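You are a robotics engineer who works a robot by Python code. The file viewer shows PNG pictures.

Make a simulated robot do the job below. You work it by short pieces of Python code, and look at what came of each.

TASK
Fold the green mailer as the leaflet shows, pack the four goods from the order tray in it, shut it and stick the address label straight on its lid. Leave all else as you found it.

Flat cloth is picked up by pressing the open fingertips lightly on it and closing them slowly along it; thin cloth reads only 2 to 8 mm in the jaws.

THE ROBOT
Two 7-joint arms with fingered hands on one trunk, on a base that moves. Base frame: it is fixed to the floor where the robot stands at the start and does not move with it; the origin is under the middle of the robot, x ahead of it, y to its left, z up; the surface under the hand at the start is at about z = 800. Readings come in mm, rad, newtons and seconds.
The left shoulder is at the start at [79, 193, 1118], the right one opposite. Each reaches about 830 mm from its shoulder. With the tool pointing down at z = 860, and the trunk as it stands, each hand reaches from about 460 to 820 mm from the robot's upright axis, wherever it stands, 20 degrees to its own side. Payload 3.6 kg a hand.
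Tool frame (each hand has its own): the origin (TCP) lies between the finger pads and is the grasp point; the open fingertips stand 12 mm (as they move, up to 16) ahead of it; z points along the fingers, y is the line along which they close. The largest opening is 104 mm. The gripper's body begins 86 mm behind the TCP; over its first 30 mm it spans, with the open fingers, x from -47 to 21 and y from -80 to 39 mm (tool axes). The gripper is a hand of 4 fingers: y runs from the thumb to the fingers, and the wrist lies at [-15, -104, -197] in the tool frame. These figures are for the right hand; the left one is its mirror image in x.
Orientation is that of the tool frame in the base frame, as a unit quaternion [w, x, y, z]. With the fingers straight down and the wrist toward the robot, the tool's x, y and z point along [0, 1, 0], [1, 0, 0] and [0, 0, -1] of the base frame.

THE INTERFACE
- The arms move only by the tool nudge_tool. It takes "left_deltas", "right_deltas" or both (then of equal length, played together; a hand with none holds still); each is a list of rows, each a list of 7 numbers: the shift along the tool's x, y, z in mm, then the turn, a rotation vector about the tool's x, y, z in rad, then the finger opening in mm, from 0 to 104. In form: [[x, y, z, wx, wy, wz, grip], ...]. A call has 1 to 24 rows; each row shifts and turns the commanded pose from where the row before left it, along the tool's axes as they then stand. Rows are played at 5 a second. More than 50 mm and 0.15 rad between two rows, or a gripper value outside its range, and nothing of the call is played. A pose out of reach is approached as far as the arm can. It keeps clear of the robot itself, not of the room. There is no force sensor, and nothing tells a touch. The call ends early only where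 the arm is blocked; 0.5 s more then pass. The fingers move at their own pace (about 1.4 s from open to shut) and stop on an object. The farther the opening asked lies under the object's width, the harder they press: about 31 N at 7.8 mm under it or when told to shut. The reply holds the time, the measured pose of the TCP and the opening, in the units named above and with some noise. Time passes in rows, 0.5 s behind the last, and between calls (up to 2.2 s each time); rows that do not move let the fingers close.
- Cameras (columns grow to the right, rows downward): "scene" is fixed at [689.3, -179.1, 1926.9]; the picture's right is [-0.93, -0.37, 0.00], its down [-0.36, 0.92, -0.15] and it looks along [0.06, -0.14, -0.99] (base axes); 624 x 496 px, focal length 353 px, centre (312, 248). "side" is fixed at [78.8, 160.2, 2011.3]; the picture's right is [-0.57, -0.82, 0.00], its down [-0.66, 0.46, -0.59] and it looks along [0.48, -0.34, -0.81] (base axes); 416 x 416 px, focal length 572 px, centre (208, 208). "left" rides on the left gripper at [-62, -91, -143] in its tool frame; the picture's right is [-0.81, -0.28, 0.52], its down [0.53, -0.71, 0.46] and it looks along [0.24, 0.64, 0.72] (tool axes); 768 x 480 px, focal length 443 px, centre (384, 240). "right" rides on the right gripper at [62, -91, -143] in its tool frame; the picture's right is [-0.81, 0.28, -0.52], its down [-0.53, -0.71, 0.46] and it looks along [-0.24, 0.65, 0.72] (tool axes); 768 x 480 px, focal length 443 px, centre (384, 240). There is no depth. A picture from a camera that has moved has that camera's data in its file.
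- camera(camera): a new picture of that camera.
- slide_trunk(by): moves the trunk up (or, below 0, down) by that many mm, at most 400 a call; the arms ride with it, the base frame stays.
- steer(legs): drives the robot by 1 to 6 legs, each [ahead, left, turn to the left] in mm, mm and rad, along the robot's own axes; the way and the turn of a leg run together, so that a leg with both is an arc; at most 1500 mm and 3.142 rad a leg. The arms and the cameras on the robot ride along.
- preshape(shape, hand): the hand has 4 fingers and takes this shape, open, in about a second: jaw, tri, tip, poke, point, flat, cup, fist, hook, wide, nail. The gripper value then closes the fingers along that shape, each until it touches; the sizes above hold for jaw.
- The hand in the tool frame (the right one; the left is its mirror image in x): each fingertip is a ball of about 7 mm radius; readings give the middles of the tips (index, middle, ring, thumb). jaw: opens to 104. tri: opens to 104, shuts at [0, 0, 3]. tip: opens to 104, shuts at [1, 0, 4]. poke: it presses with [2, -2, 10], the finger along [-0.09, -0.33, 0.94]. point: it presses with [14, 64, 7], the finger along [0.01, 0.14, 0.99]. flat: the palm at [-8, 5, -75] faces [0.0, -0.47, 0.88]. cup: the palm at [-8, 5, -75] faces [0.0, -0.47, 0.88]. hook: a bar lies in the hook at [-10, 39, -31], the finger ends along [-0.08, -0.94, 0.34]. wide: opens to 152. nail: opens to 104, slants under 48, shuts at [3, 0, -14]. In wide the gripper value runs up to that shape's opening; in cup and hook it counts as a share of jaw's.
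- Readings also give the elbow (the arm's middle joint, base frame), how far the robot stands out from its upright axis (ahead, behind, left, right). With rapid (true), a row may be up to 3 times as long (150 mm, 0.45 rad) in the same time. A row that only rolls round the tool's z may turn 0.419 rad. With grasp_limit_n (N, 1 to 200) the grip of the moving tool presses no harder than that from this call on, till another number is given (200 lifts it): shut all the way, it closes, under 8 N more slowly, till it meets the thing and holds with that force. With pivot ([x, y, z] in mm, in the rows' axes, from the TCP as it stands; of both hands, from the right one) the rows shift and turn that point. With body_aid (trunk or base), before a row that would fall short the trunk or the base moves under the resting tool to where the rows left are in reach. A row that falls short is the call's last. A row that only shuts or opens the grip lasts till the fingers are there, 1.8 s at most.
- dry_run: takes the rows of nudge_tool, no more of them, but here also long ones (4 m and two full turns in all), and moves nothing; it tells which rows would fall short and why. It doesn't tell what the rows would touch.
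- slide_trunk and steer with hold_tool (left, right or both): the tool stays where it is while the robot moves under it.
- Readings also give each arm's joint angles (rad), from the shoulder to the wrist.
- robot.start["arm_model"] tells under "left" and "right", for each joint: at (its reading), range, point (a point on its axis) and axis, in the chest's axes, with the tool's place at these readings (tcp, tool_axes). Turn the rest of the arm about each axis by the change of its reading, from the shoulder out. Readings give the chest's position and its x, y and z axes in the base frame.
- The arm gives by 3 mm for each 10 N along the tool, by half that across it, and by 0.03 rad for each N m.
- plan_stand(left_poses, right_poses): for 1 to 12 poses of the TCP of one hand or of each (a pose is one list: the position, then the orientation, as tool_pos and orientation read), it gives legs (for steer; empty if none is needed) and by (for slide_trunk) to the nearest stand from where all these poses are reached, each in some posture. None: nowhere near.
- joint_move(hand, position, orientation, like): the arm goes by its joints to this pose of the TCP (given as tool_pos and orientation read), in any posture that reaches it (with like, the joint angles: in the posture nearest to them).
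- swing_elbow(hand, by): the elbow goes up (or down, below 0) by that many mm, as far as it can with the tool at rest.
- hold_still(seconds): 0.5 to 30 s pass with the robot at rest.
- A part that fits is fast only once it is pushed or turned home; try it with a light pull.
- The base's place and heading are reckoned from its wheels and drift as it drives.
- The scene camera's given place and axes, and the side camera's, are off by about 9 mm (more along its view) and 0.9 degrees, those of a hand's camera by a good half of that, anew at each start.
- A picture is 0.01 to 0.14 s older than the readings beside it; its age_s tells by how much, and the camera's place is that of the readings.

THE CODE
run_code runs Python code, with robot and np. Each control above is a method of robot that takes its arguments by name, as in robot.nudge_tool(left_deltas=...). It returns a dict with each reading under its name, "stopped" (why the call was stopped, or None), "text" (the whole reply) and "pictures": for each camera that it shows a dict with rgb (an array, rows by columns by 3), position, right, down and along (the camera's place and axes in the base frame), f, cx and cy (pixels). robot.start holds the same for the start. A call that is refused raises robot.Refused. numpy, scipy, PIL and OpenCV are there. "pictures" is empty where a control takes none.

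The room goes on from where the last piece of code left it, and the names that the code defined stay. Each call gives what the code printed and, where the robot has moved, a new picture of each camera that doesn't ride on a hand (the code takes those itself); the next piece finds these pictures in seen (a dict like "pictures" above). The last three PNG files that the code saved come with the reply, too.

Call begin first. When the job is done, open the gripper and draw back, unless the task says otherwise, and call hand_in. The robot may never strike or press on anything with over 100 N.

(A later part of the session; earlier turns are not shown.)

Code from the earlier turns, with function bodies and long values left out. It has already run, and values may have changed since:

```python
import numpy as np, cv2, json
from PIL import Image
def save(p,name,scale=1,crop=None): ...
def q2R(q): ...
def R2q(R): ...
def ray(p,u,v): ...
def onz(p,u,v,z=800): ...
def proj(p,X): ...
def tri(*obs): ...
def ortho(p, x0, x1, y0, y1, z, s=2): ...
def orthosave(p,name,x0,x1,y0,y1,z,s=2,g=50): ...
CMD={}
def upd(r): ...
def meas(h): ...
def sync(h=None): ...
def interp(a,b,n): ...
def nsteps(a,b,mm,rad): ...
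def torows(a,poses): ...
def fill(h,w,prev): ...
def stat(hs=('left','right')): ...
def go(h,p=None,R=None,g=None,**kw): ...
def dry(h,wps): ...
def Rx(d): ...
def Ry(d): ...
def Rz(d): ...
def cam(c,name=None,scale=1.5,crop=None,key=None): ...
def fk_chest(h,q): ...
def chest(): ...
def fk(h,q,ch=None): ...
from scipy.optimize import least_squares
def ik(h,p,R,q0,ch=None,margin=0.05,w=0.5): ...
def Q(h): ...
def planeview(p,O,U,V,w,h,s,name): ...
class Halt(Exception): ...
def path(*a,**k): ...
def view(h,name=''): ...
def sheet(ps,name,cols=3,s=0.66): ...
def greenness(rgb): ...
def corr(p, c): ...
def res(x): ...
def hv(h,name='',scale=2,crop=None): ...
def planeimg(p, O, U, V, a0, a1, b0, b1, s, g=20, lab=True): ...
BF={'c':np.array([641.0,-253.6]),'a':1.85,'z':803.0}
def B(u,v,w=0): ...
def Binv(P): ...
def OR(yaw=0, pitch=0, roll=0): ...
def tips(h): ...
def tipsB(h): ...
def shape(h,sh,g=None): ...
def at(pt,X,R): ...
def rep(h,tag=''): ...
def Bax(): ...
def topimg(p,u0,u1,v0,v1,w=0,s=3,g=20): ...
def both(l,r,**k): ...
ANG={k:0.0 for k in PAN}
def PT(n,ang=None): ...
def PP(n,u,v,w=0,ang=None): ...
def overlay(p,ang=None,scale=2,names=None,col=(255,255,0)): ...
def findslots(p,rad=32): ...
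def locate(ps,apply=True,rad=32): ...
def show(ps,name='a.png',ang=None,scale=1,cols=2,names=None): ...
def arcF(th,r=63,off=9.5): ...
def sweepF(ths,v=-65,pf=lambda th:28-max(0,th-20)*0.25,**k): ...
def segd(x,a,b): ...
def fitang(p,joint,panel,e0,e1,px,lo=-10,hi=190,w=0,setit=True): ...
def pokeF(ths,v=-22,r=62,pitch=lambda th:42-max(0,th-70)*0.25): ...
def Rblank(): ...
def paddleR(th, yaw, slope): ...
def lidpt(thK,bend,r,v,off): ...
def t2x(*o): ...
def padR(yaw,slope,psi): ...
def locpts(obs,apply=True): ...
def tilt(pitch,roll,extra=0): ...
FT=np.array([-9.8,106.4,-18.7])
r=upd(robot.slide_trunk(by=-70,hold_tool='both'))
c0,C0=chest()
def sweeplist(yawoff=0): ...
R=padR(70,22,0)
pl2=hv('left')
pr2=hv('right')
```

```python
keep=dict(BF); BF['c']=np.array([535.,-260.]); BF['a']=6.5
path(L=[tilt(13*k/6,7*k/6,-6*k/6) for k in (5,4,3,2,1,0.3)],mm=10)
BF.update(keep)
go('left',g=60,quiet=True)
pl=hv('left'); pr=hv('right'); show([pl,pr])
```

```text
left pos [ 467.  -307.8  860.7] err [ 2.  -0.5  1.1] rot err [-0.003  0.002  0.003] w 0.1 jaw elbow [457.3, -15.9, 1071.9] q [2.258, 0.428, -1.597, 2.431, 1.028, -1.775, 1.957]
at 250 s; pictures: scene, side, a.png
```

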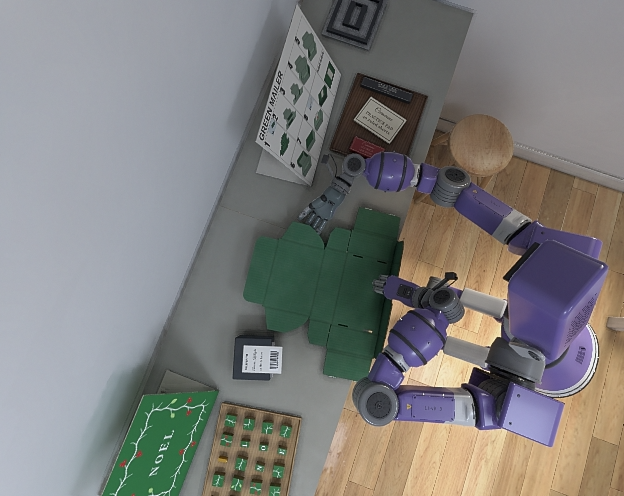

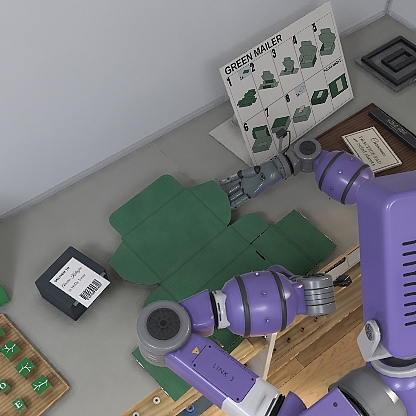

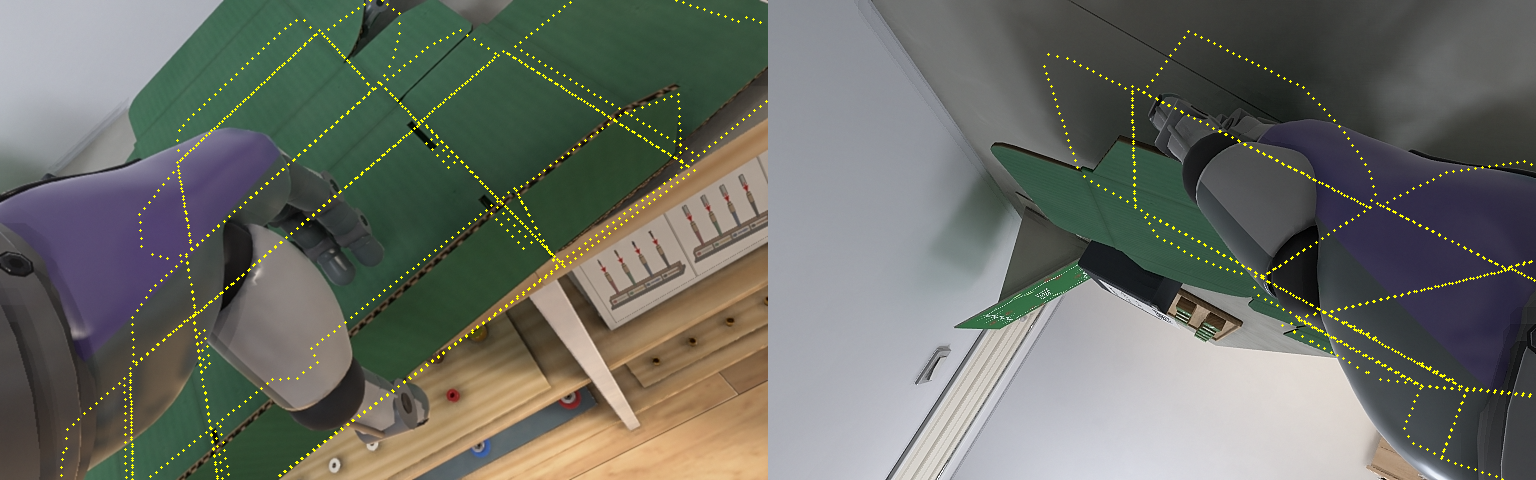

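```python
go('left',B(-72,-50,56),OR(-3,0),104,quiet=True)
go('left',g=104,quiet=True)
go('left',B(-59,-55,36),OR(-3,0),mm=8,quiet=True)
go('left',B(-59,-55,14),mm=5,quiet=True); rep('left')
go('left',B(-59,-55,6),mm=3,quiet=True); rep('left')
pl=hv('left'); pr=hv('right'); locate([pl],apply=False,rad=45); ANG['K']=10; ANG['lid']=3; show([pl,pr])
```

```text
l err [0.1 1.  2.5] [-0.005 -0.006  0.   ] idx [ -0.8 -62.7  13.7] thumb [-118.8  -51.1   14.7] w 98.2
 l err [0.6 0.2 6.1] [-0.001 -0.021  0.003] idx [ -0.4 -63.4  10.2] thumb [-118.3  -51.1   10.1] w 98.9
blank [ 536.778 -255.366    9.674] n 2 res [ 0.3 -1.7 -0.3  1.7]
at 255 s; pictures: scene, side, a.png
```

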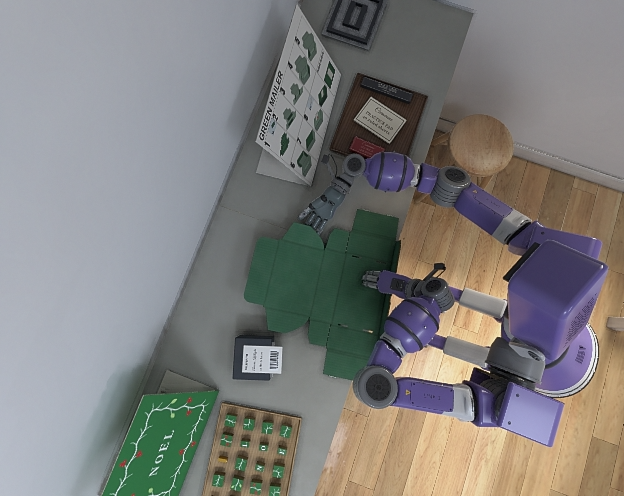

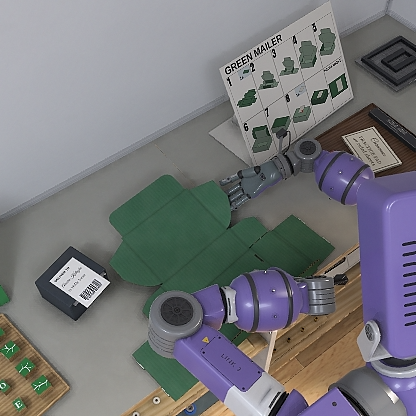

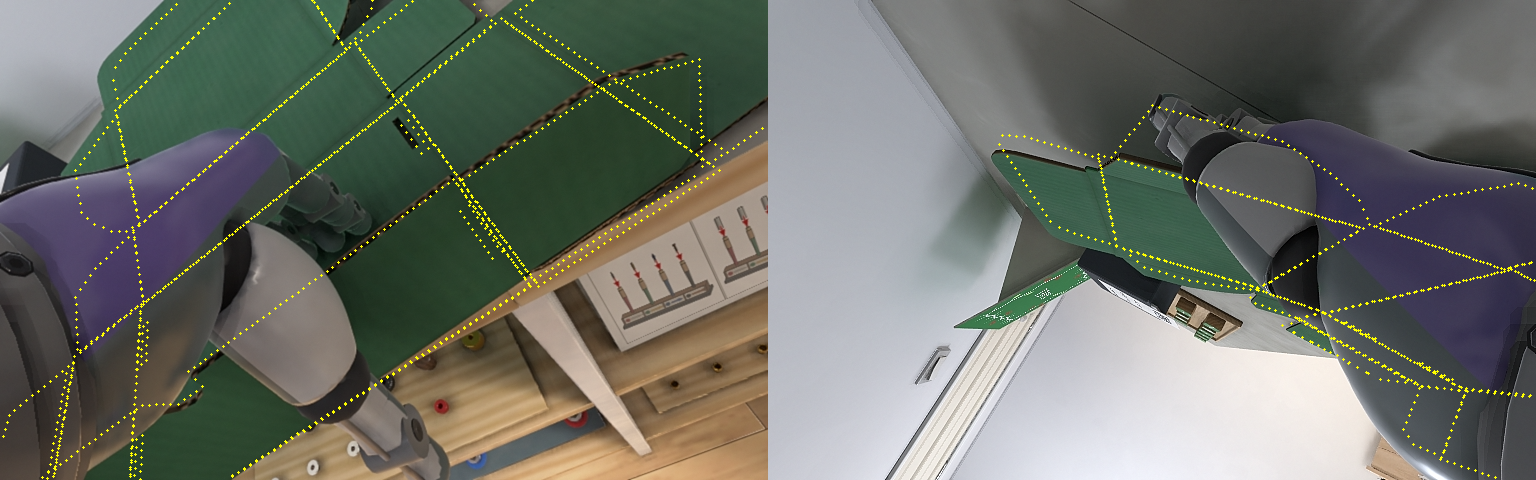

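```python
BF['c']=np.array([537.,-256.]); BF['a']=9.3
KEY=np.array([(10,5,68,22,146,-122,8),(18,12,69,19,144,-114,8),(28,17,72,16,142,-108,10),(45,17,77,12,136,-102,10),(65,16,81,10,130,-100,10),(90,15,84,11,124,-98,10),(110,13,85,14,118,-98,10),(130,12,85,18,114,-98,10)],float)
def kpose(th):
    bend,yaw,sl,r,v,off=[np.interp(th,KEY[:,0],KEY[:,i]) for i in range(1,7)]
    R=padR(yaw,sl,th+bend); return at(FT,lidpt(th,bend,r,v,off),R),R
print(Binv(kpose(10)[0]+kpose(10)[1]@FT), tipsB('right')[1])
path(Rr=[kpose(t) for t in range(10,51,4)],mm=12); rep('left')
pl=hv('left'); pr=hv('right'); ANG['K']=50; ANG['lid']=17; show([pl,pr])
```

```text
[ 220.612 -122.      23.826] [ 214.45  -127.905   15.667]
right pos [ 629.8 -386.7  962.2] err [-0.5  0.2 -0.9] rot err [ 0.003 -0.004 -0.007] w 0.0 flat elbow [408.6, -658.2, 930.0] q [1.653, 0.574, -0.789, 1.075, 2.391, -1.468, 0.574]
 l err [ 0.9 -0.5  3.7] [-0.002 -0.017  0.003] idx [ -4.5 -66.8   7.6] thumb [-122.1  -51.     8. ] w 98.6
at 259 s; pictures: scene, side, a.png
```

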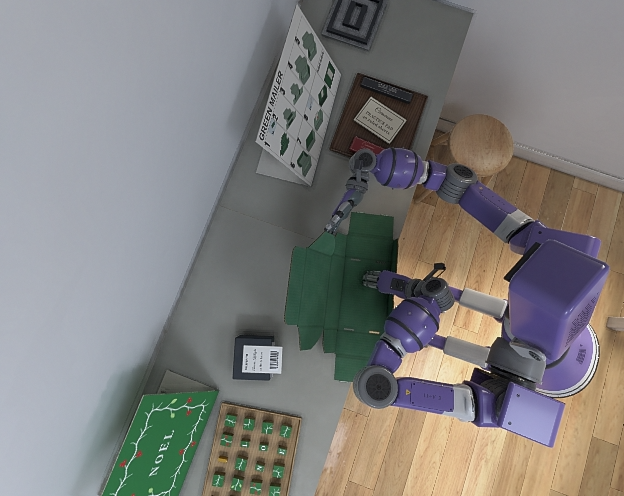

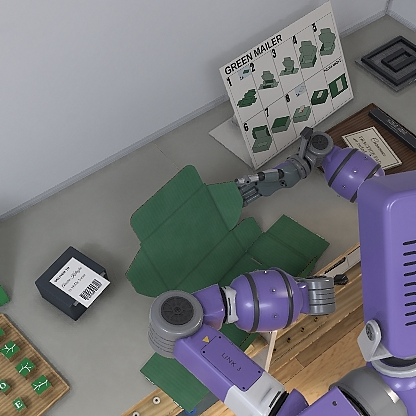

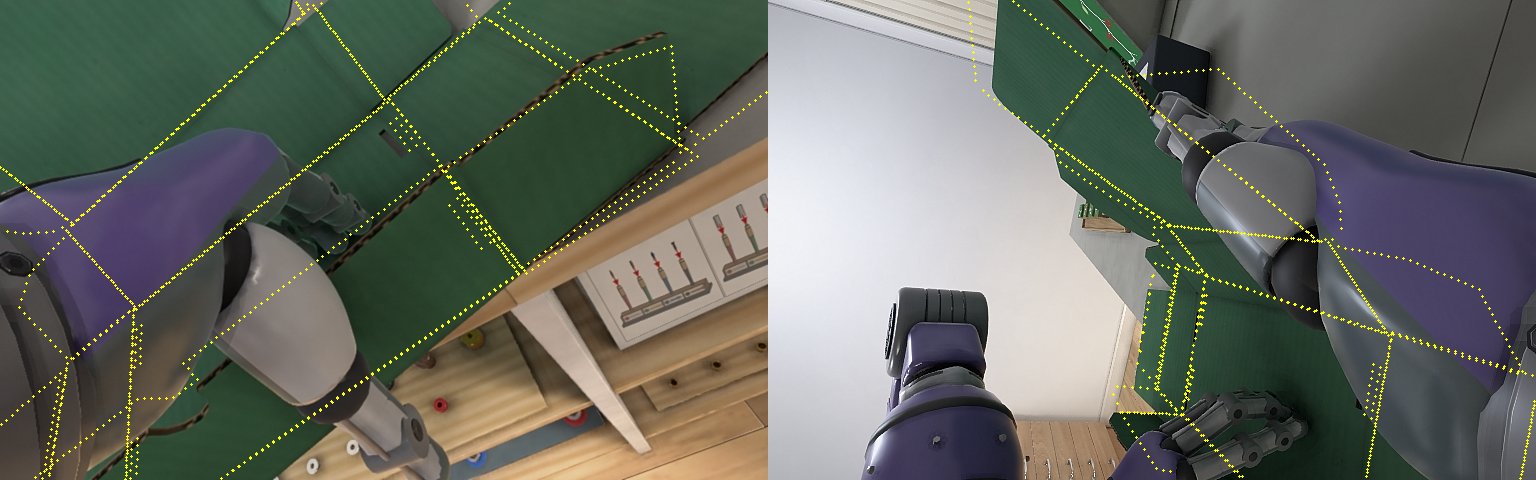

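```python
locate([pl],apply=False,rad=45)
save(pl,'b.png',2); save(pr,'c.png',2)
im=Image.fromarray(np.asarray(seen['scene']['rgb']).astype(np.uint8)).crop((260,160,440,400)).resize((720,960),Image.LANCZOS)
im2=Image.fromarray(np.asarray(seen['side']['rgb']).astype(np.uint8)).crop((110,130,350,370)).resize((960,960),Image.LANCZOS)
Image.fromarray(np.hstack([np.array(im),np.array(im2)])).save('a.png')
```

```text
blank [ 529.078 -263.66    13.325] n 2 res [ -2.5  10.6   2.5 -10.6]
at 259 s; pictures: b.png, c.png, a.png
```

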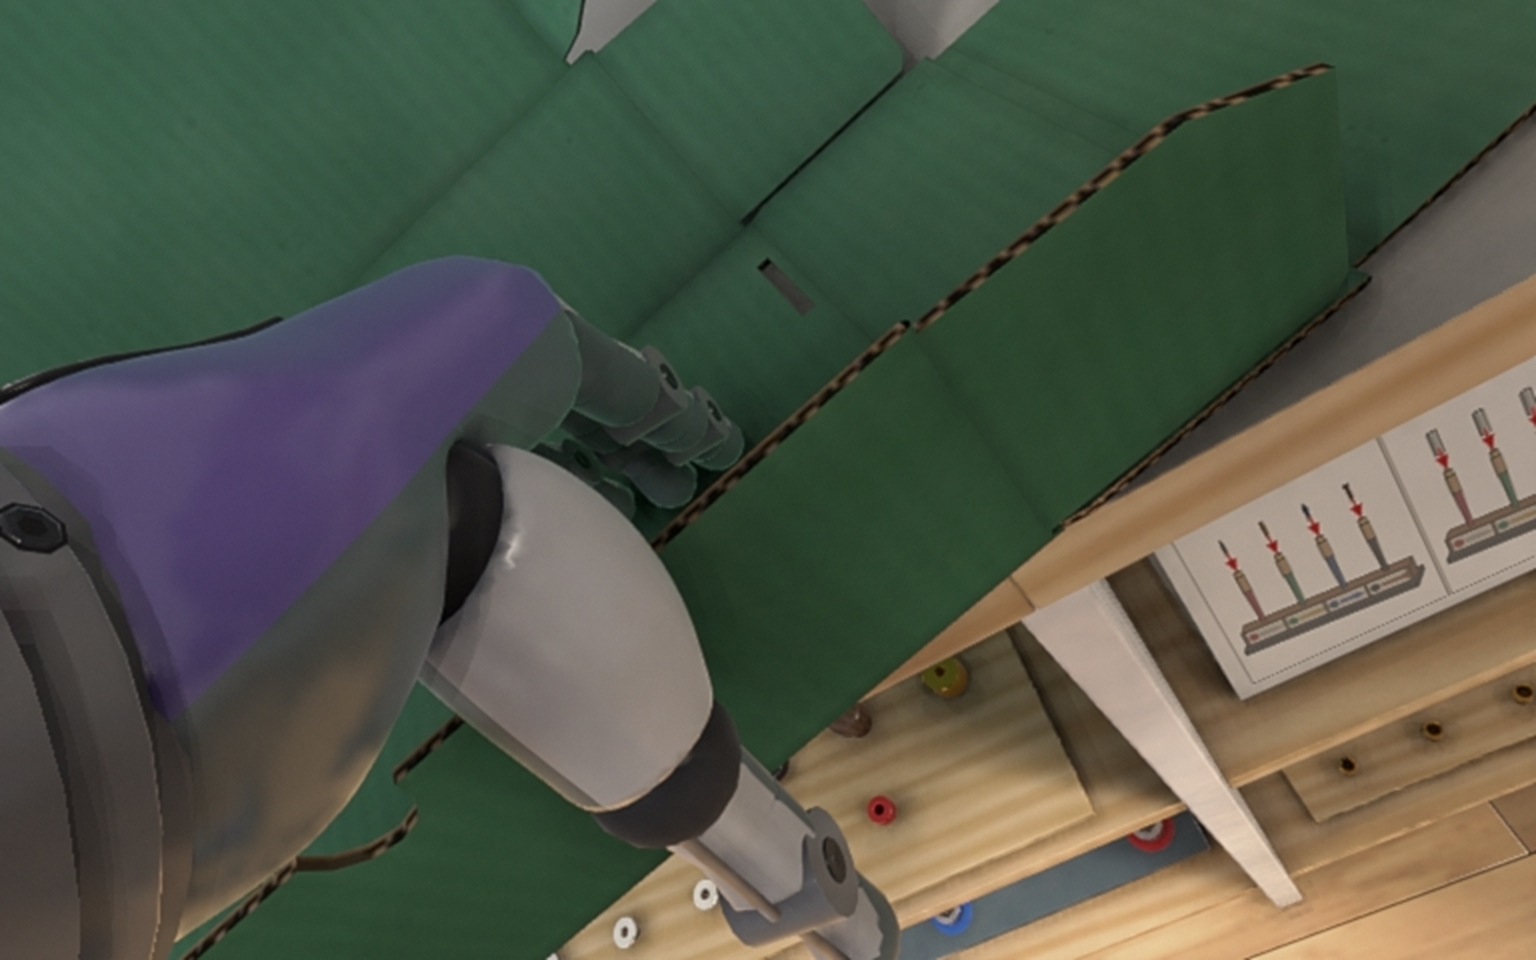

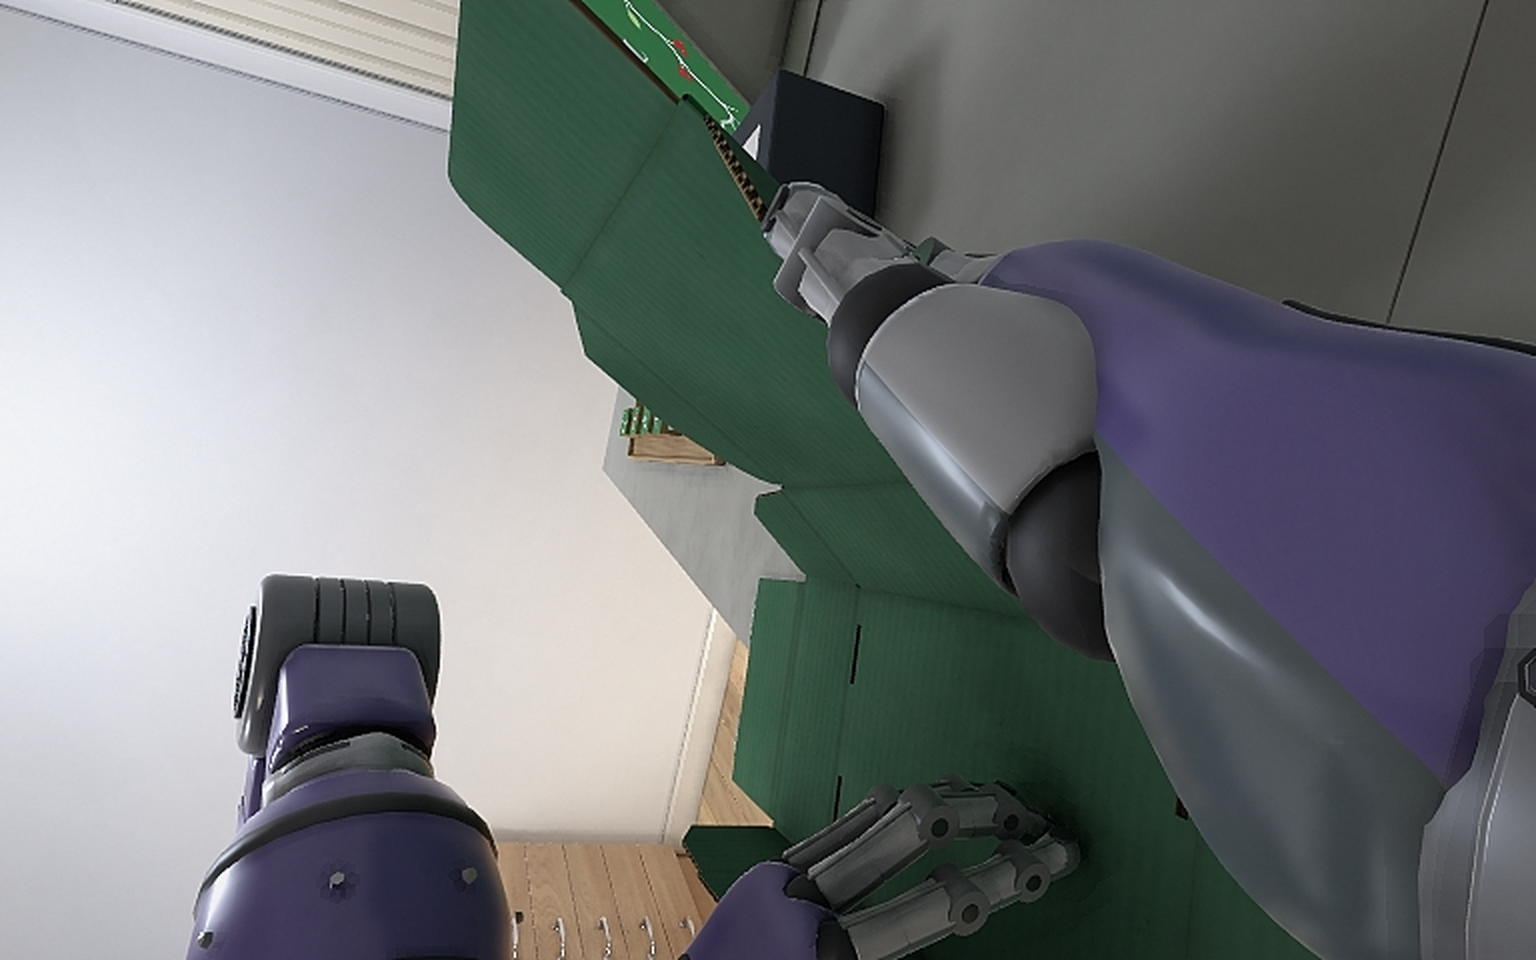

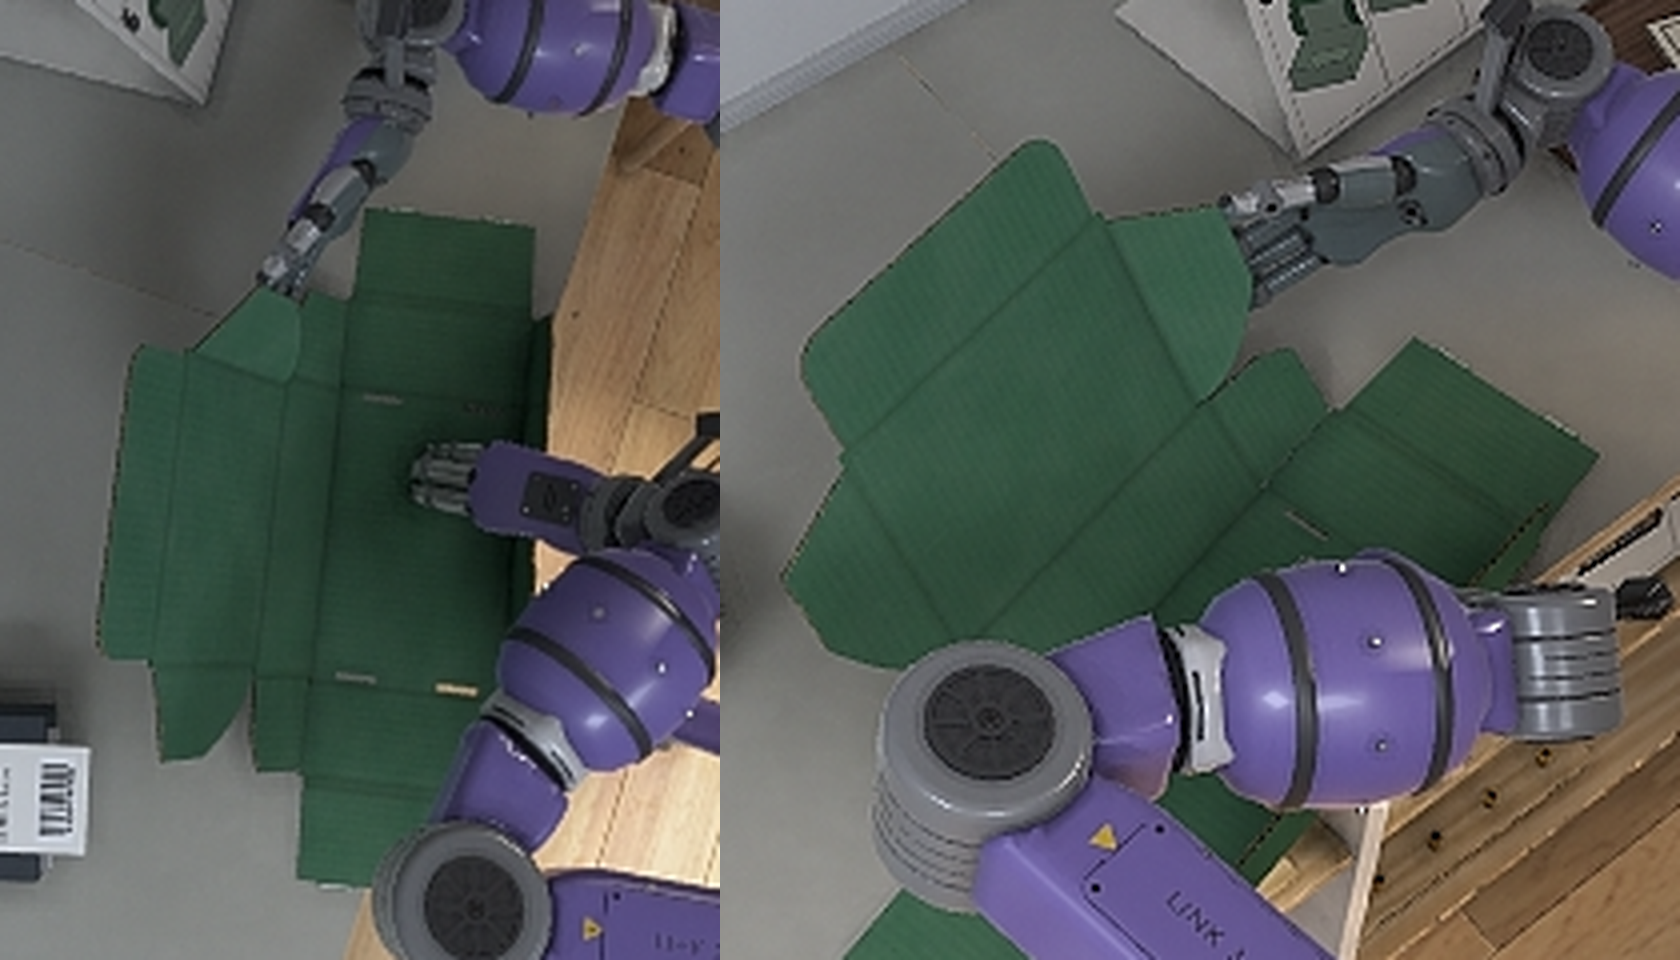

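```python
def fitall(obs,joints=(),pose=True,sc=2,apply=True):
    keep=dict(BF); ka=dict(ANG)
    def setx(x):
        if pose: BF['c']=np.array(x[:2]);BF['a']=x[2]
        for j,a in zip(joints,x[3:]): ANG[j]=a
    def f(x):
        setx(x); return np.r_[np.ravel([proj(p,B(*PP(n,*m)))-np.array(px)/sc for p,px,n,m in obs]),1e-3*(x[:3]-x0[:3])]
    x0=np.r_[BF['c'],BF['a'],[ANG[j] for j in joints]]
    s=least_squares(f,x0); setx(s.x)
    print('pose',BF['c'].round(1),round(BF['a'],2),{j:round(ANG[j],1) for j in joints},'res',s.fun[:-3].round(0))
    if not apply: BF.update(keep); ANG.update(ka)
fitall([(pl,(787,287),'base',(40.4,-111.4)),(pl,(752,226),'base',(76.4,-117.5)),(pl,(1058,530),'base',(-77,-115)),(pl,(926,58),'SR',(78,-191.3)),(pl,(588,51),'K',(149.2,-115)),
 (pr,(856,654),'base',(40.4,111.4)),(pr,(859,586),'base',(76.4,117.5)),(pr,(686,97),'lid',(298.6,-107.5)),(pr,(563,291),'lid',(298.6,107.5)),(pr,(781,486),'lid',(149.2,107.5))],['K','lid'])
def inpanel(n,Pb): 
    return (np.linalg.inv(PT(n))@np.r_[Pb,1])[:3]
print([inpanel('lid',t).round(0) for t in tipsB('right')]); print(tipsB('left').round(0))
```

```text
pose [ 526.2 -254.7] 15.07 {'K': np.float64(49.9), 'lid': np.float64(9.1)} res [-1. -2. -1. -3. -3.  2. -0. -2. -0. -3.  1.  1.  1.  2.  3.  2.  0.  1.  3.  3.]
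[array([ 231., -130.,    7.]), array([ 211., -121.,   -1.]), array([ 187., -131.,    2.]), array([ 261., -167.,   35.])]
[[  -1.  -70.    8.]
 [   1.  -55.    6.]
 [   7.  -38.   11.]
 [-116.  -43.    8.]]
at 259 s; pictures: none, as the robot has not moved
```

```python
FR=np.array([-32.7,98.0,-22.3])
def rpose(th,bend,r,v,yaw,sl,back=35,off=10):
    R=padR(yaw,sl,th+bend-back); return at(FR,lidpt(th,bend,r,v,off),R),R
wp=[rpose(48,9,112,-131,73,11,0,0),rpose(46,8,116,-128,74,10,18,2),rpose(44,7,120,-125,75,9,35,4),rpose(44,7,122,-110,77,8,35,8),rpose(44,7,122,-95,78,8,35,10)]
path(Rr=wp,mm=8,rad=0.08); rep('left')
pl=hv('left'); pr=hv('right'); ANG['K']=44; ANG['lid']=7; show([pl,pr])
```

```text
right pos [ 723.7 -349.3  979. ] err [ 0.   0.5 -0.2] rot err [-0.002 -0.003 -0.007] w 96.1 flat elbow [453.9, -566.7, 958.4] q [1.801, 0.265, -0.745, 0.487, 2.414, -1.606, 1.262]
 l err [2.4 1.1 5.2] [-0.001 -0.018  0.009] idx [  0.8 -68.6   9.2] thumb [-114.7  -41.7    9.4] w 98.7
at 263 s; pictures: scene, side, a.png
```

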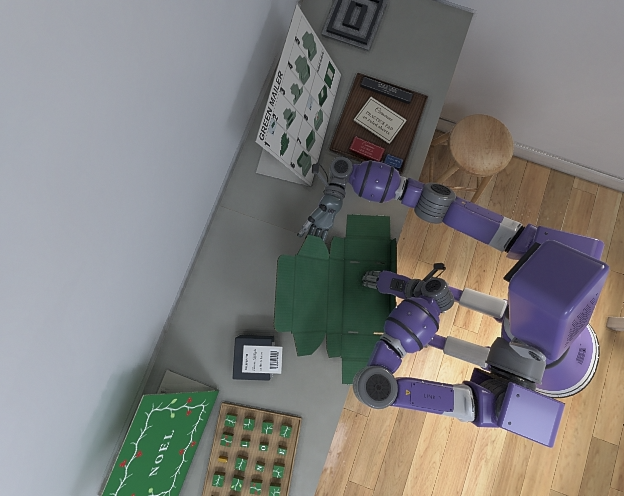

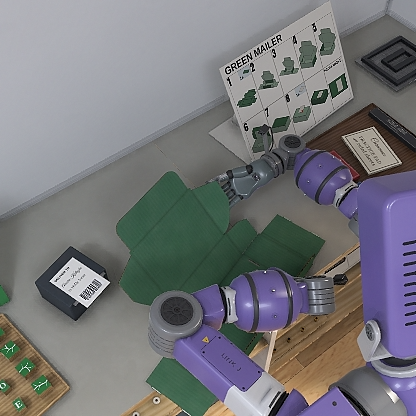

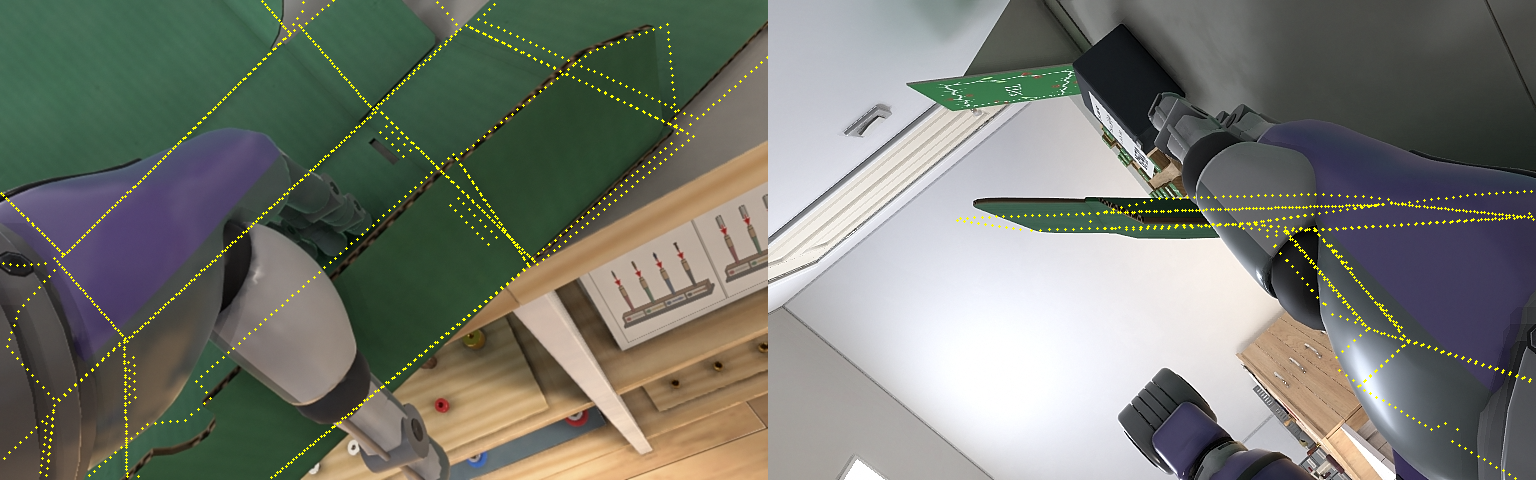

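```python
fitall([(pl,(385,150),'base',(40.4,-111.4)),(pl,(534,262),'base',(-77,-115)),(pl,(294,25),'K',(149.2,-115)),(pl,(653,27),'eFR',(-131,-187))],['K'],sc=1)
print([inpanel('lid',t).round(0) for t in tipsB('right')])
print(np.array([Binv(x) for x in fk('left',Q('left'))[2]]).round(0))
q=Q('right')
for th in (50,60,75,90,100):
    P,R=rpose(th,8,np.interp(th,[44,100],[122,112]),-95,np.interp(th,[44,100],[76,84]),np.interp(th,[44,100],[8,10]))
    q,e1,e2=ik('right',P,R,q,w=0.3); pts=fk('right',q)[2]; print(th,q.round(2),round(e1,1),'wrist',pts[5].round(0),'elbow',pts[3].round(0))
```

```text
pose [ 523.6 -252.6] 16.67 {'K': np.float64(48.8)} res [ 4. -6. -6.  4. -5.  3.  3. -3.]
[array([ 229., -115.,  -48.]), array([212., -99., -39.]), array([ 197., -104.,  -20.]), array([ 257., -161.,  -47.])]
[[-330.  166.  249.]
 [-310.  231.  249.]
 [-217.  235.  253.]
 [   3.  217.  258.]
 [ -34.  129.  239.]
 [-159.  -17.  206.]
 [-126.  -24.  163.]]
50 [ 1.75  0.31 -0.73  0.65  2.41 -1.57  1.22] 0.0 wrist [ 734. -561.  938.] elbow [ 445. -582.  946.]
60 [ 1.71  0.38 -0.71  0.83  2.4  -1.57  1.13] 0.0 wrist [ 722. -565.  953.] elbow [ 435. -602.  936.]
75 [ 1.65  0.45 -0.67  1.04  2.37 -1.59  0.96] 0.0 wrist [ 701. -571.  969.] elbow [ 420. -625.  924.]
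90 [ 1.58  0.52 -0.62  1.21  2.35 -1.63  0.77] 0.0 wrist [ 678. -577.  977.] elbow [ 404. -644.  912.]
100 [ 1.53  0.55 -0.59  1.3   2.32 -1.66  0.62] 0.0 wrist [ 663. -581.  977.] elbow [ 393. -655.  903.]
at 263 s; pictures: none, as the robot has not moved
```

```python
go('left',CMD['left'][0]+[0,0,-2],quiet=True,tol=11)
def rp(th,**k): return rpose(th,np.interp(th,[44,60,100],[7,10,11]),np.interp(th,[44,100],[122,112]),-92,np.interp(th,[44,100],[76,85]),np.interp(th,[44,100],[8,9]),**k)
path(Rr=[rp(t) for t in range(48,101,5)],mm=14); rep('left')
pA=hv('left'); pB=hv('right')
path(Rr=[rp(t) for t in (90,80,70,60,50)],mm=25,rad=0.14); rep('left')
pl=hv('left'); pr=hv('right'); ANG['K']=100; ANG['lid']=10; ims=[overlay(pA,scale=1),overlay(pB,scale=1)]; ANG['K']=62; ANG['lid']=0
sheet(ims+[overlay(pl,scale=1),overlay(pr,scale=1)],'a.png',2,1)
```

```text
right pos [ 549.2 -387.4  976.6] err [-2.2 -0.8  0.8] rot err [ 0.005 -0.008 -0.003] w 96.1 flat elbow [393.0, -650.2, 902.5] q [1.515, 0.534, -0.581, 1.285, 2.321, -1.667, 0.593]
 l err [ 1.2 -0.7  6. ] [ 0.002 -0.018  0.003] idx [ -1. -73.   8.] thumb [-115.5  -42.3    8.2] w 98.7
right pos [ 700.5 -344.4  989.2] err [-0.6 -1.4  0.7] rot err [-0.002  0.     0.001] w 96.1 flat elbow [446.1, -581.9, 942.0] q [1.74, 0.312, -0.714, 0.677, 2.391, -1.564, 1.227]
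 l err [ 1.1 -1.   6. ] [ 0.002 -0.021  0.005] idx [ -1.1 -73.2   8.1] thumb [-115.7  -42.6    8. ] w 99.1
at 271 s; pictures: scene, side, a.png
```

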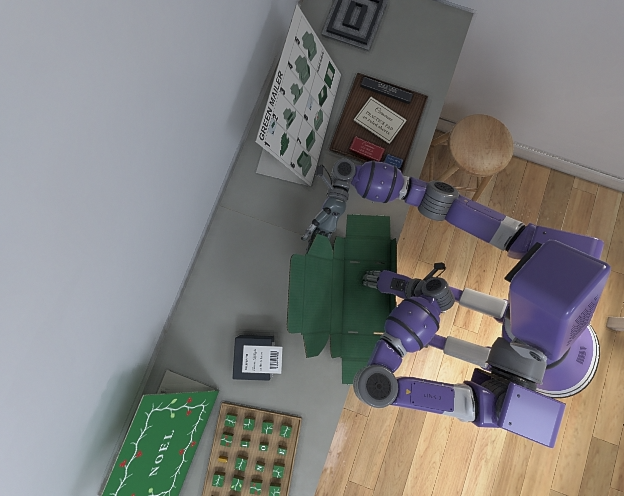

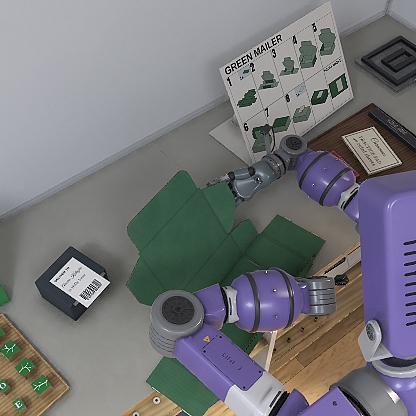

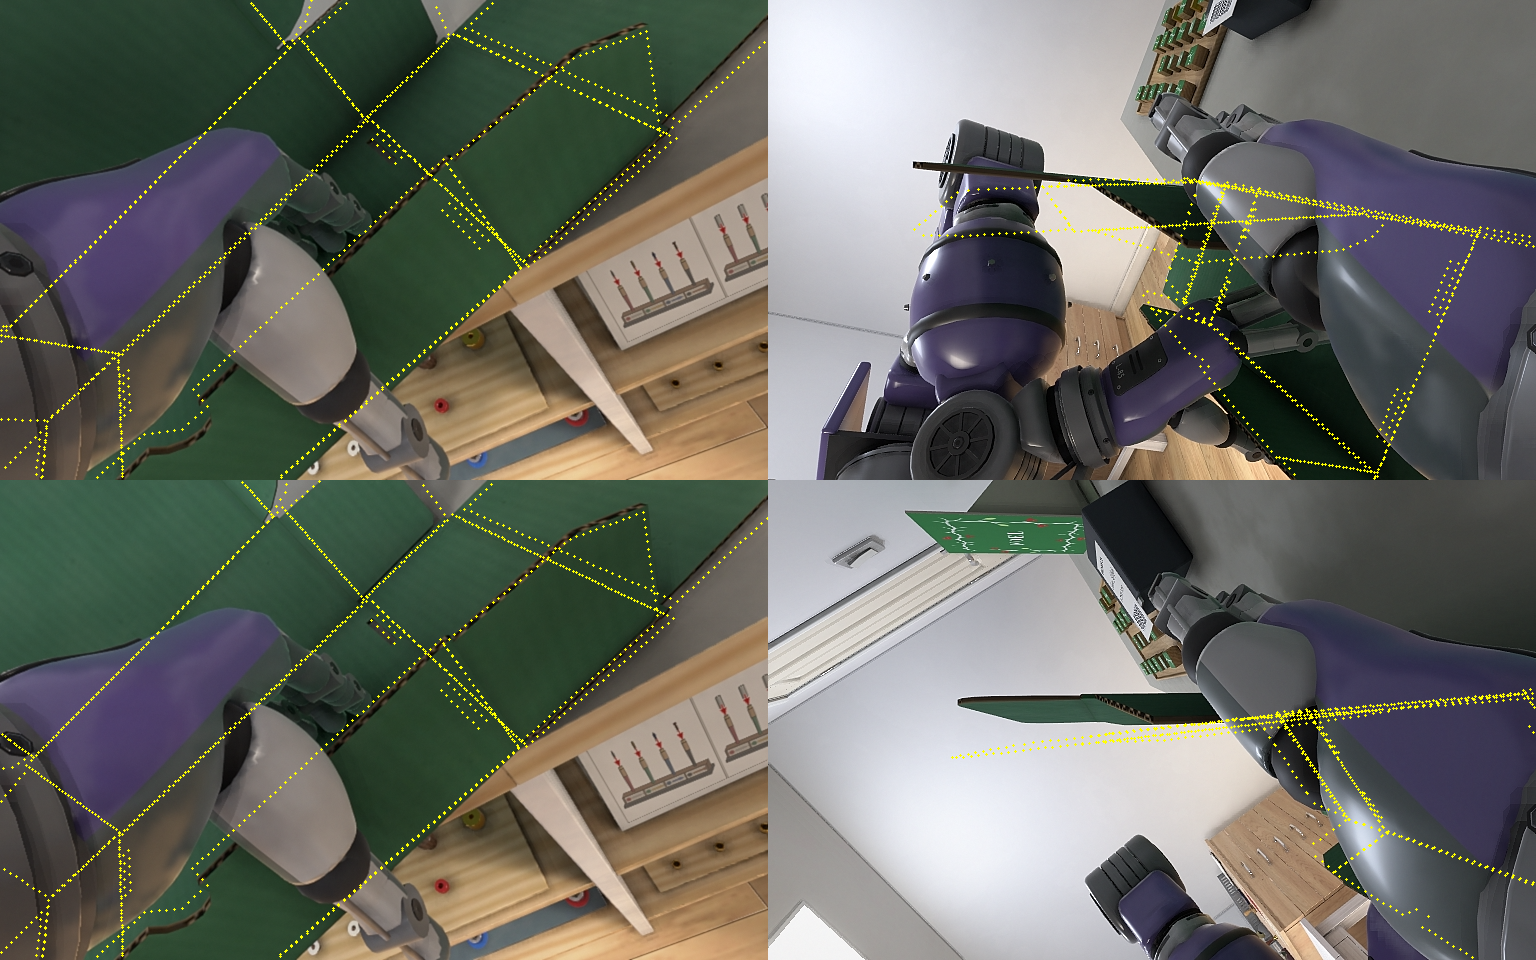

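```python
P,R=rp(44); path(Rr=[rp(38)],mm=20,quiet=True)
P,R=rp(38); U,Vv,W=Bax()
go('right',P-Vv*95-U*25+W*15,R,mm=20)
go('left',CMD['left'][0]+[0,0,10],quiet=True,tol=11)
go('left',CMD['left'][0]+[0,0,110],quiet=True)
pl=hv('left'); pr=hv('right'); ANG['K']=55; show([pl,pr]); save(pl,'b.png',2)
```

```text
right hand would fall short: row 2, 4, 5 (row 2: the arm is stretched; short by 20.0 mm and 0.0 rad; the last pose is in reach with the trunk moved by -50.0 mm; with body_aid the robot looks for a place from which the rows are in reach)
right fingertips at the last pose, as now bent (base frame): [[763.0, -388.0, 898.0], [742.0, -379.0, 891.0], [719.0, -389.0, 889.0], [792.0, -429.0, 918.0]]
Traceback (most recent call last):
  File "code61", line 4, in <module>
    go('right',P-Vv*95-U*25+W*15,R,mm=20)
    ~~^^^^^^^^^^^^^^^^^^^^^^^^^^^^^^^^^^^
  File "code3", line 61, in go
    return path(**{('L' if h=='left' else 'Rr'):[(p,R,g)]},**kw)
  File "code10", line 8, in path
    with contextlib.redirect_stdout(buf): return _old(*a,**k)
                                                 ~~~~^^^^^^^^
  File "code9", line 21, in path
    print(d['text'][:900]); raise Halt('dry run falls short (chunk at row %d of %d)'%(s,N))
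                            ^^^^^^^^^^^^^^^^^^^^^^^^^^^^^^^^^^^^^^^^^^^^^^^^^^^^^^^^^^^^^^^
Halt: dry run falls short (chunk at row 0 of 5)
at 272 s; pictures: scene, side
```

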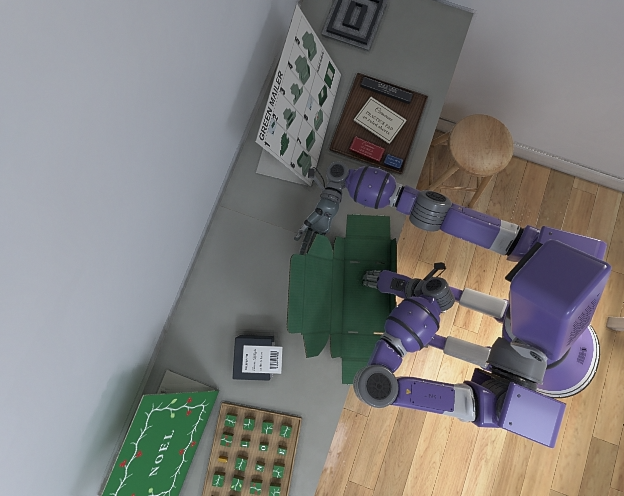

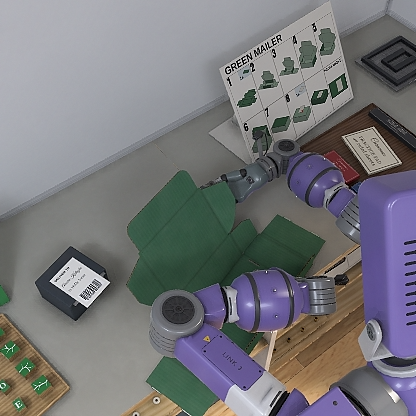

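```python
path(Rr=[rpose(42,6,112,-130,70,10),rpose(44,6,100,-190,66,12),rpose(55,6,130,-215,60,14)],mm=20)
go('left',CMD['left'][0]+[0,0,10],quiet=True,tol=11)
go('left',CMD['left'][0]+[0,0,110],quiet=True)
pl=hv('left'); pr=hv('right'); ANG['K']=55; show([pl,pr]); save(pl,'b.png',2)
```

```text
right pos [ 717.4 -449.2 1005.2] err [-2.5  0.4 -0.9] rot err [-0.001  0.001  0.001] w 96.1 flat elbow [399.2, -674.5, 940.5] q [1.653, 0.627, -0.661, 0.986, 2.37, -1.351, 1.358]
at 276 s; pictures: scene, side, a.png, b.png
```

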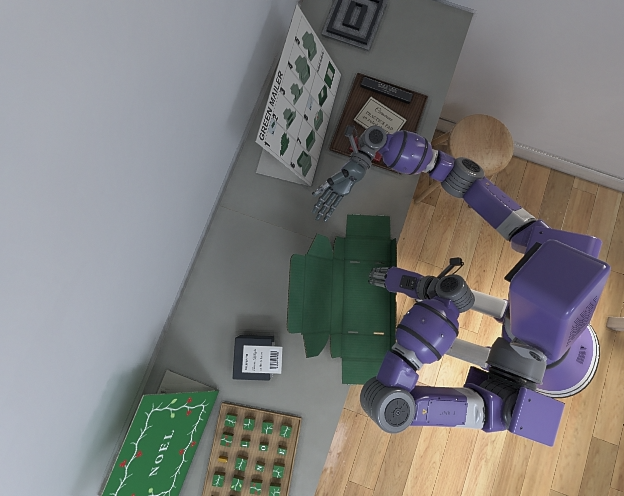

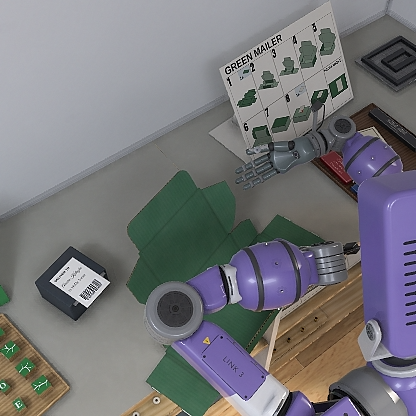

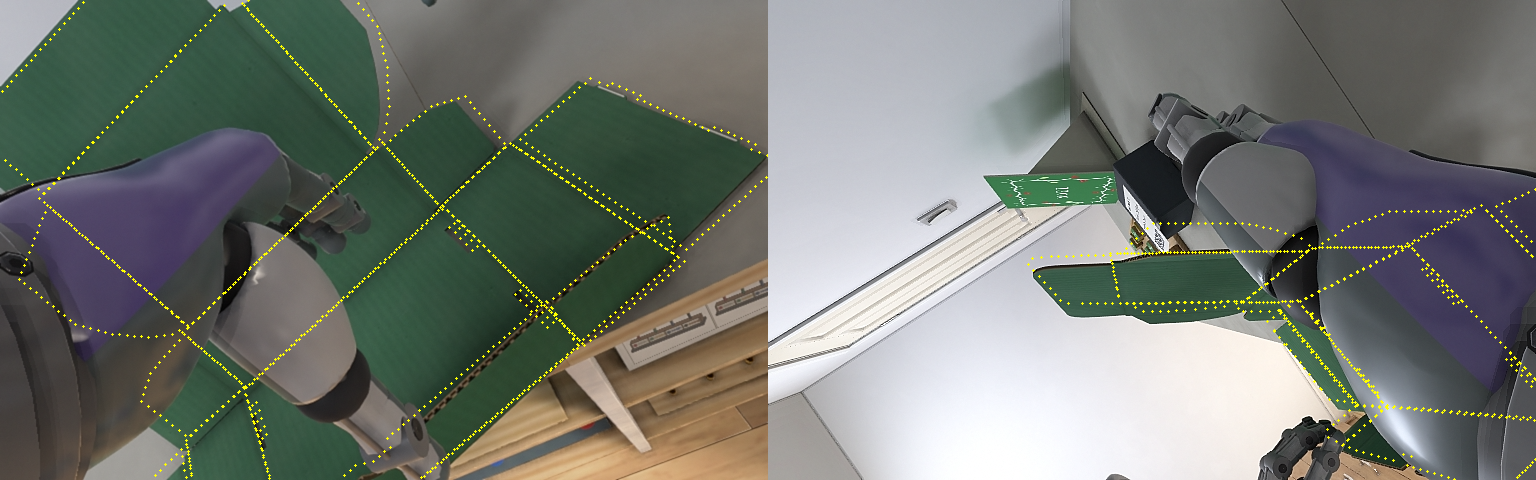

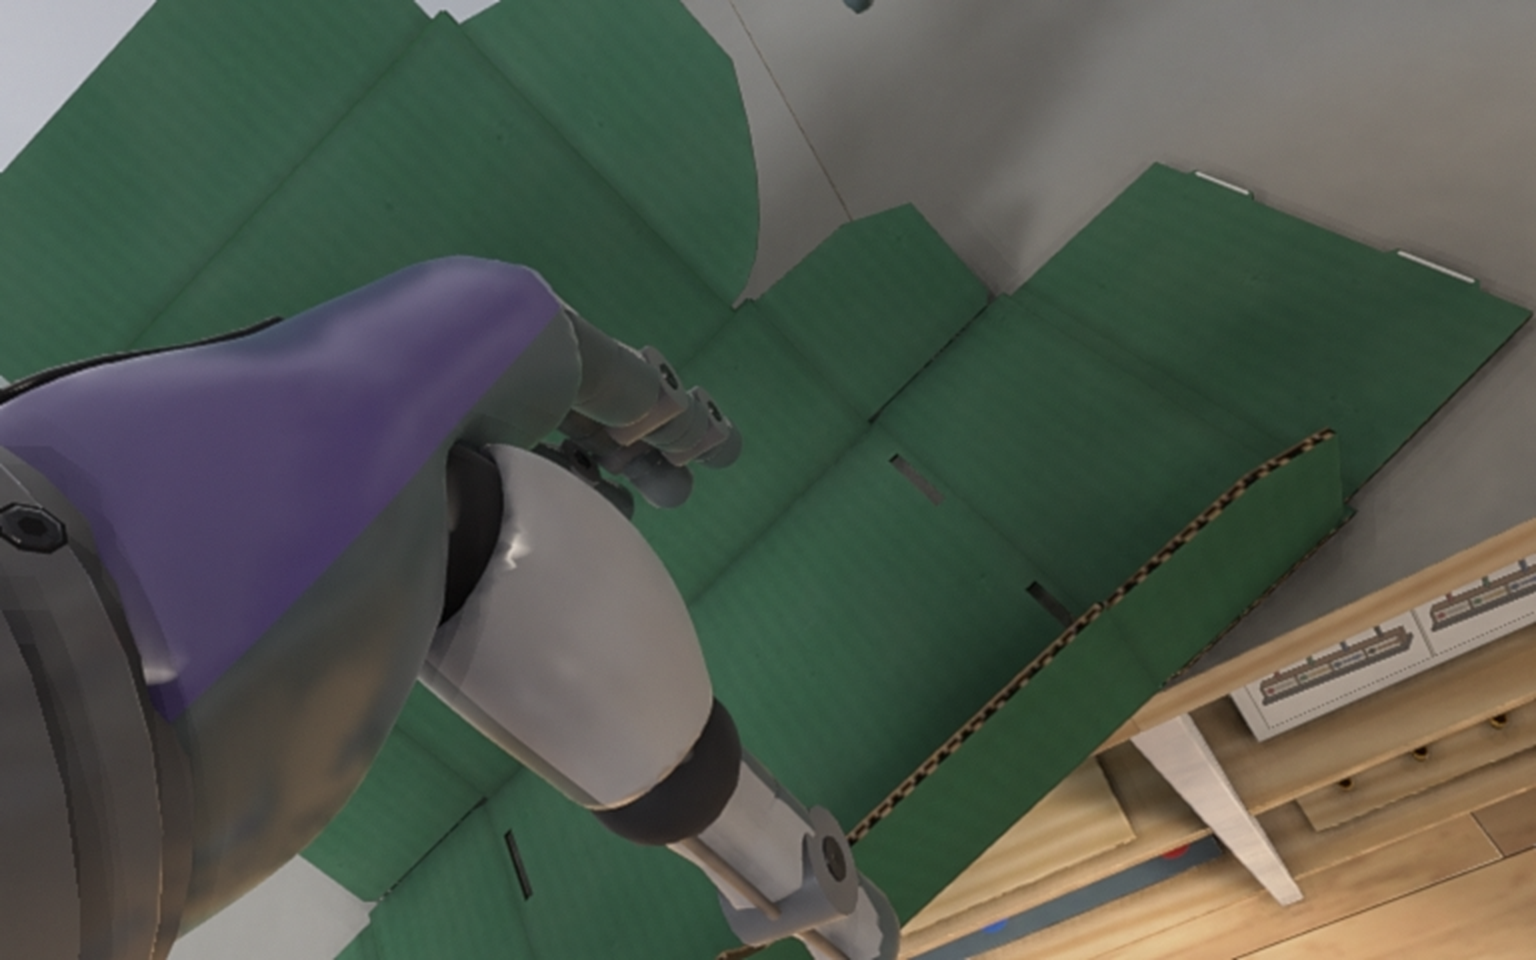

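```python
fitall([(pl,(916,480),'base',(40.4,-111.4)),(pl,(517,864),'base',(40.4,111.4)),(pl,(1157,162),'IR',(71,-268.5)),(pl,(1531,312),'IR',(-71,-268.5)),(pl,(749,298),'K',(149.2,-115)),(pl,(444,11),'lid',(298.6,-107.5)),(pl,(732,60),'wR',(214,-170.5)),(pl,(911,204),'eKR',(131,-187)),(pl,(1334,434),'eFR',(-131,-187)),(pl,(1103,607),'F',(-149,-115))],['K','lid','wR','F','eKR','eFR'])
keep=dict(BF); BF['c']=np.array([556.,-250.]); BF['a']=1
c0,C0=chest()
for dx in (0,-30,-60):
    ch=(c0+[dx,0,0],C0); q=Q('right'); print(dx)
    for th in (48,70,100,130):
        P,R=rpose(th,5,112,-92,np.interp(th,[44,100],[76,85]),np.interp(th,[44,100,130],[8,9,12]))
        q,e1,e2=ik('right',P,R,q,ch,w=0.3); pts=fk('right',q,ch)[2]; print(th,q.round(2),round(e1,1),'wrist',pts[5].round(0),'elbow',pts[3].round(0))
    q,e1,e2=ik('left',B(-62,-55,4),OR(0,10),Q('left')+[-0.2,0,-0.2,0,-0.3,0,0],ch); print('left',q.round(2),np.array([Binv(x) for x in fk('left',q,ch)[2][3:]]).round(0).tolist())
BF.update(keep)
```

```text
pose [ 519.5 -250.7] 19.13 {'K': np.float64(58.3), 'lid': np.float64(-3.9), 'wR': np.float64(11.3), 'F': np.float64(87.8), 'eKR': np.float64(-1.0), 'eFR': np.float64(-0.6)} res [-1. -0. -0.  0. -2. -0.  2.  0.  0.  0. -0.  0. -0.  0. -0. -1.  0. -1. -1.  1.]
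0
48 [ 1.52  0.56 -0.68  1.14  2.44 -1.15  1.39] 0.0 wrist [ 674. -601.  924.] elbow [ 391. -656.  901.]
70 [ 1.48  0.63 -0.63  1.33  2.39 -1.23  1.14] 0.0 wrist [ 652. -602.  956.] elbow [ 377. -675.  900.]
100 [ 1.36  0.71 -0.54  1.58  2.32 -1.32  0.74] 0.0 wrist [ 609. -602.  972.] elbow [ 348. -697.  889.]
130 [ 1.16  0.81 -0.44  1.86  2.18 -1.3   0.34] 0.0 wrist [ 546. -599.  965.] elbow [ 300. -723.  875.]
left [ 2.22  0.37 -1.89  2.41  0.65 -1.76  2.09] [[-91.0, 219.0, 251.0], [-108.0, 127.0, 225.0], [-199.0, -40.0, 180.0], [-159.0, -40.0, 143.0]]
-30
48 [ 1.62  0.47 -0.69  0.9   2.43 -1.25  1.33] 0.0 wrist [ 674. -601.  924.] elbow [ 386. -629.  918.]
70 [ 1.57  0.55 -0.65  1.13  2.38 -1.3   1.09] 0.0 wrist [ 652. -602.  956.] elbow [ 370. -653.  913.]
100 [ 1.45  0.64 -0.57  1.42  2.31 -1.38  0.71] 0.0 wrist [ 609. -602.  972.] elbow [ 340. -680.  897.]
130 [ 1.25  0.76 -0.49  1.73  2.17 -1.35  0.31] 0.0 wrist [ 546. -599.  965.] elbow [ 293. -710.  878.]
left [ 2.23  0.41 -1.89  2.32  0.64 -1.67  2.01] [[-124.0, 229.0, 255.0], [-129.0, 137.0, 228.0], [-199.0, -40.0, 180.0], [-159.0, -40.0, 143.0]]
-60
48 [ 1.77  0.33 -0.7   0.53  2.41 -1.39  1.23] 0.0 wrist [ 674. -601.  924.] elbow [ 386. -589.  951.]
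70 [ 1.67  0.46 -0.67  0.89  2.36 -1.4   1.02] 0.0 wrist [ 652. -602.  956.] elbow [ 364. -627.  932.]
100 [ 1.54  0.57 -0.6   1.24  2.3  -1.45  0.66] 0.0 wrist [ 609. -602.  972.] elbow [ 332. -661.  909.]
130 [ 1.34  0.7  -0.53  1.59  2.16 -1.39  0.27] 0.0 wrist [ 546. -599.  965.] elbow [ 285. -695.  884.]
left [ 2.24  0.42 -1.88  2.23  0.65 -1.58  1.93] [[-155.0, 236.0, 257.0], [-150.0, 143.0, 230.0], [-199.0, -40.0, 180.0], [-159.0, -40.0, 143.0]]
at 276 s; pictures: none, as the robot has not moved
```

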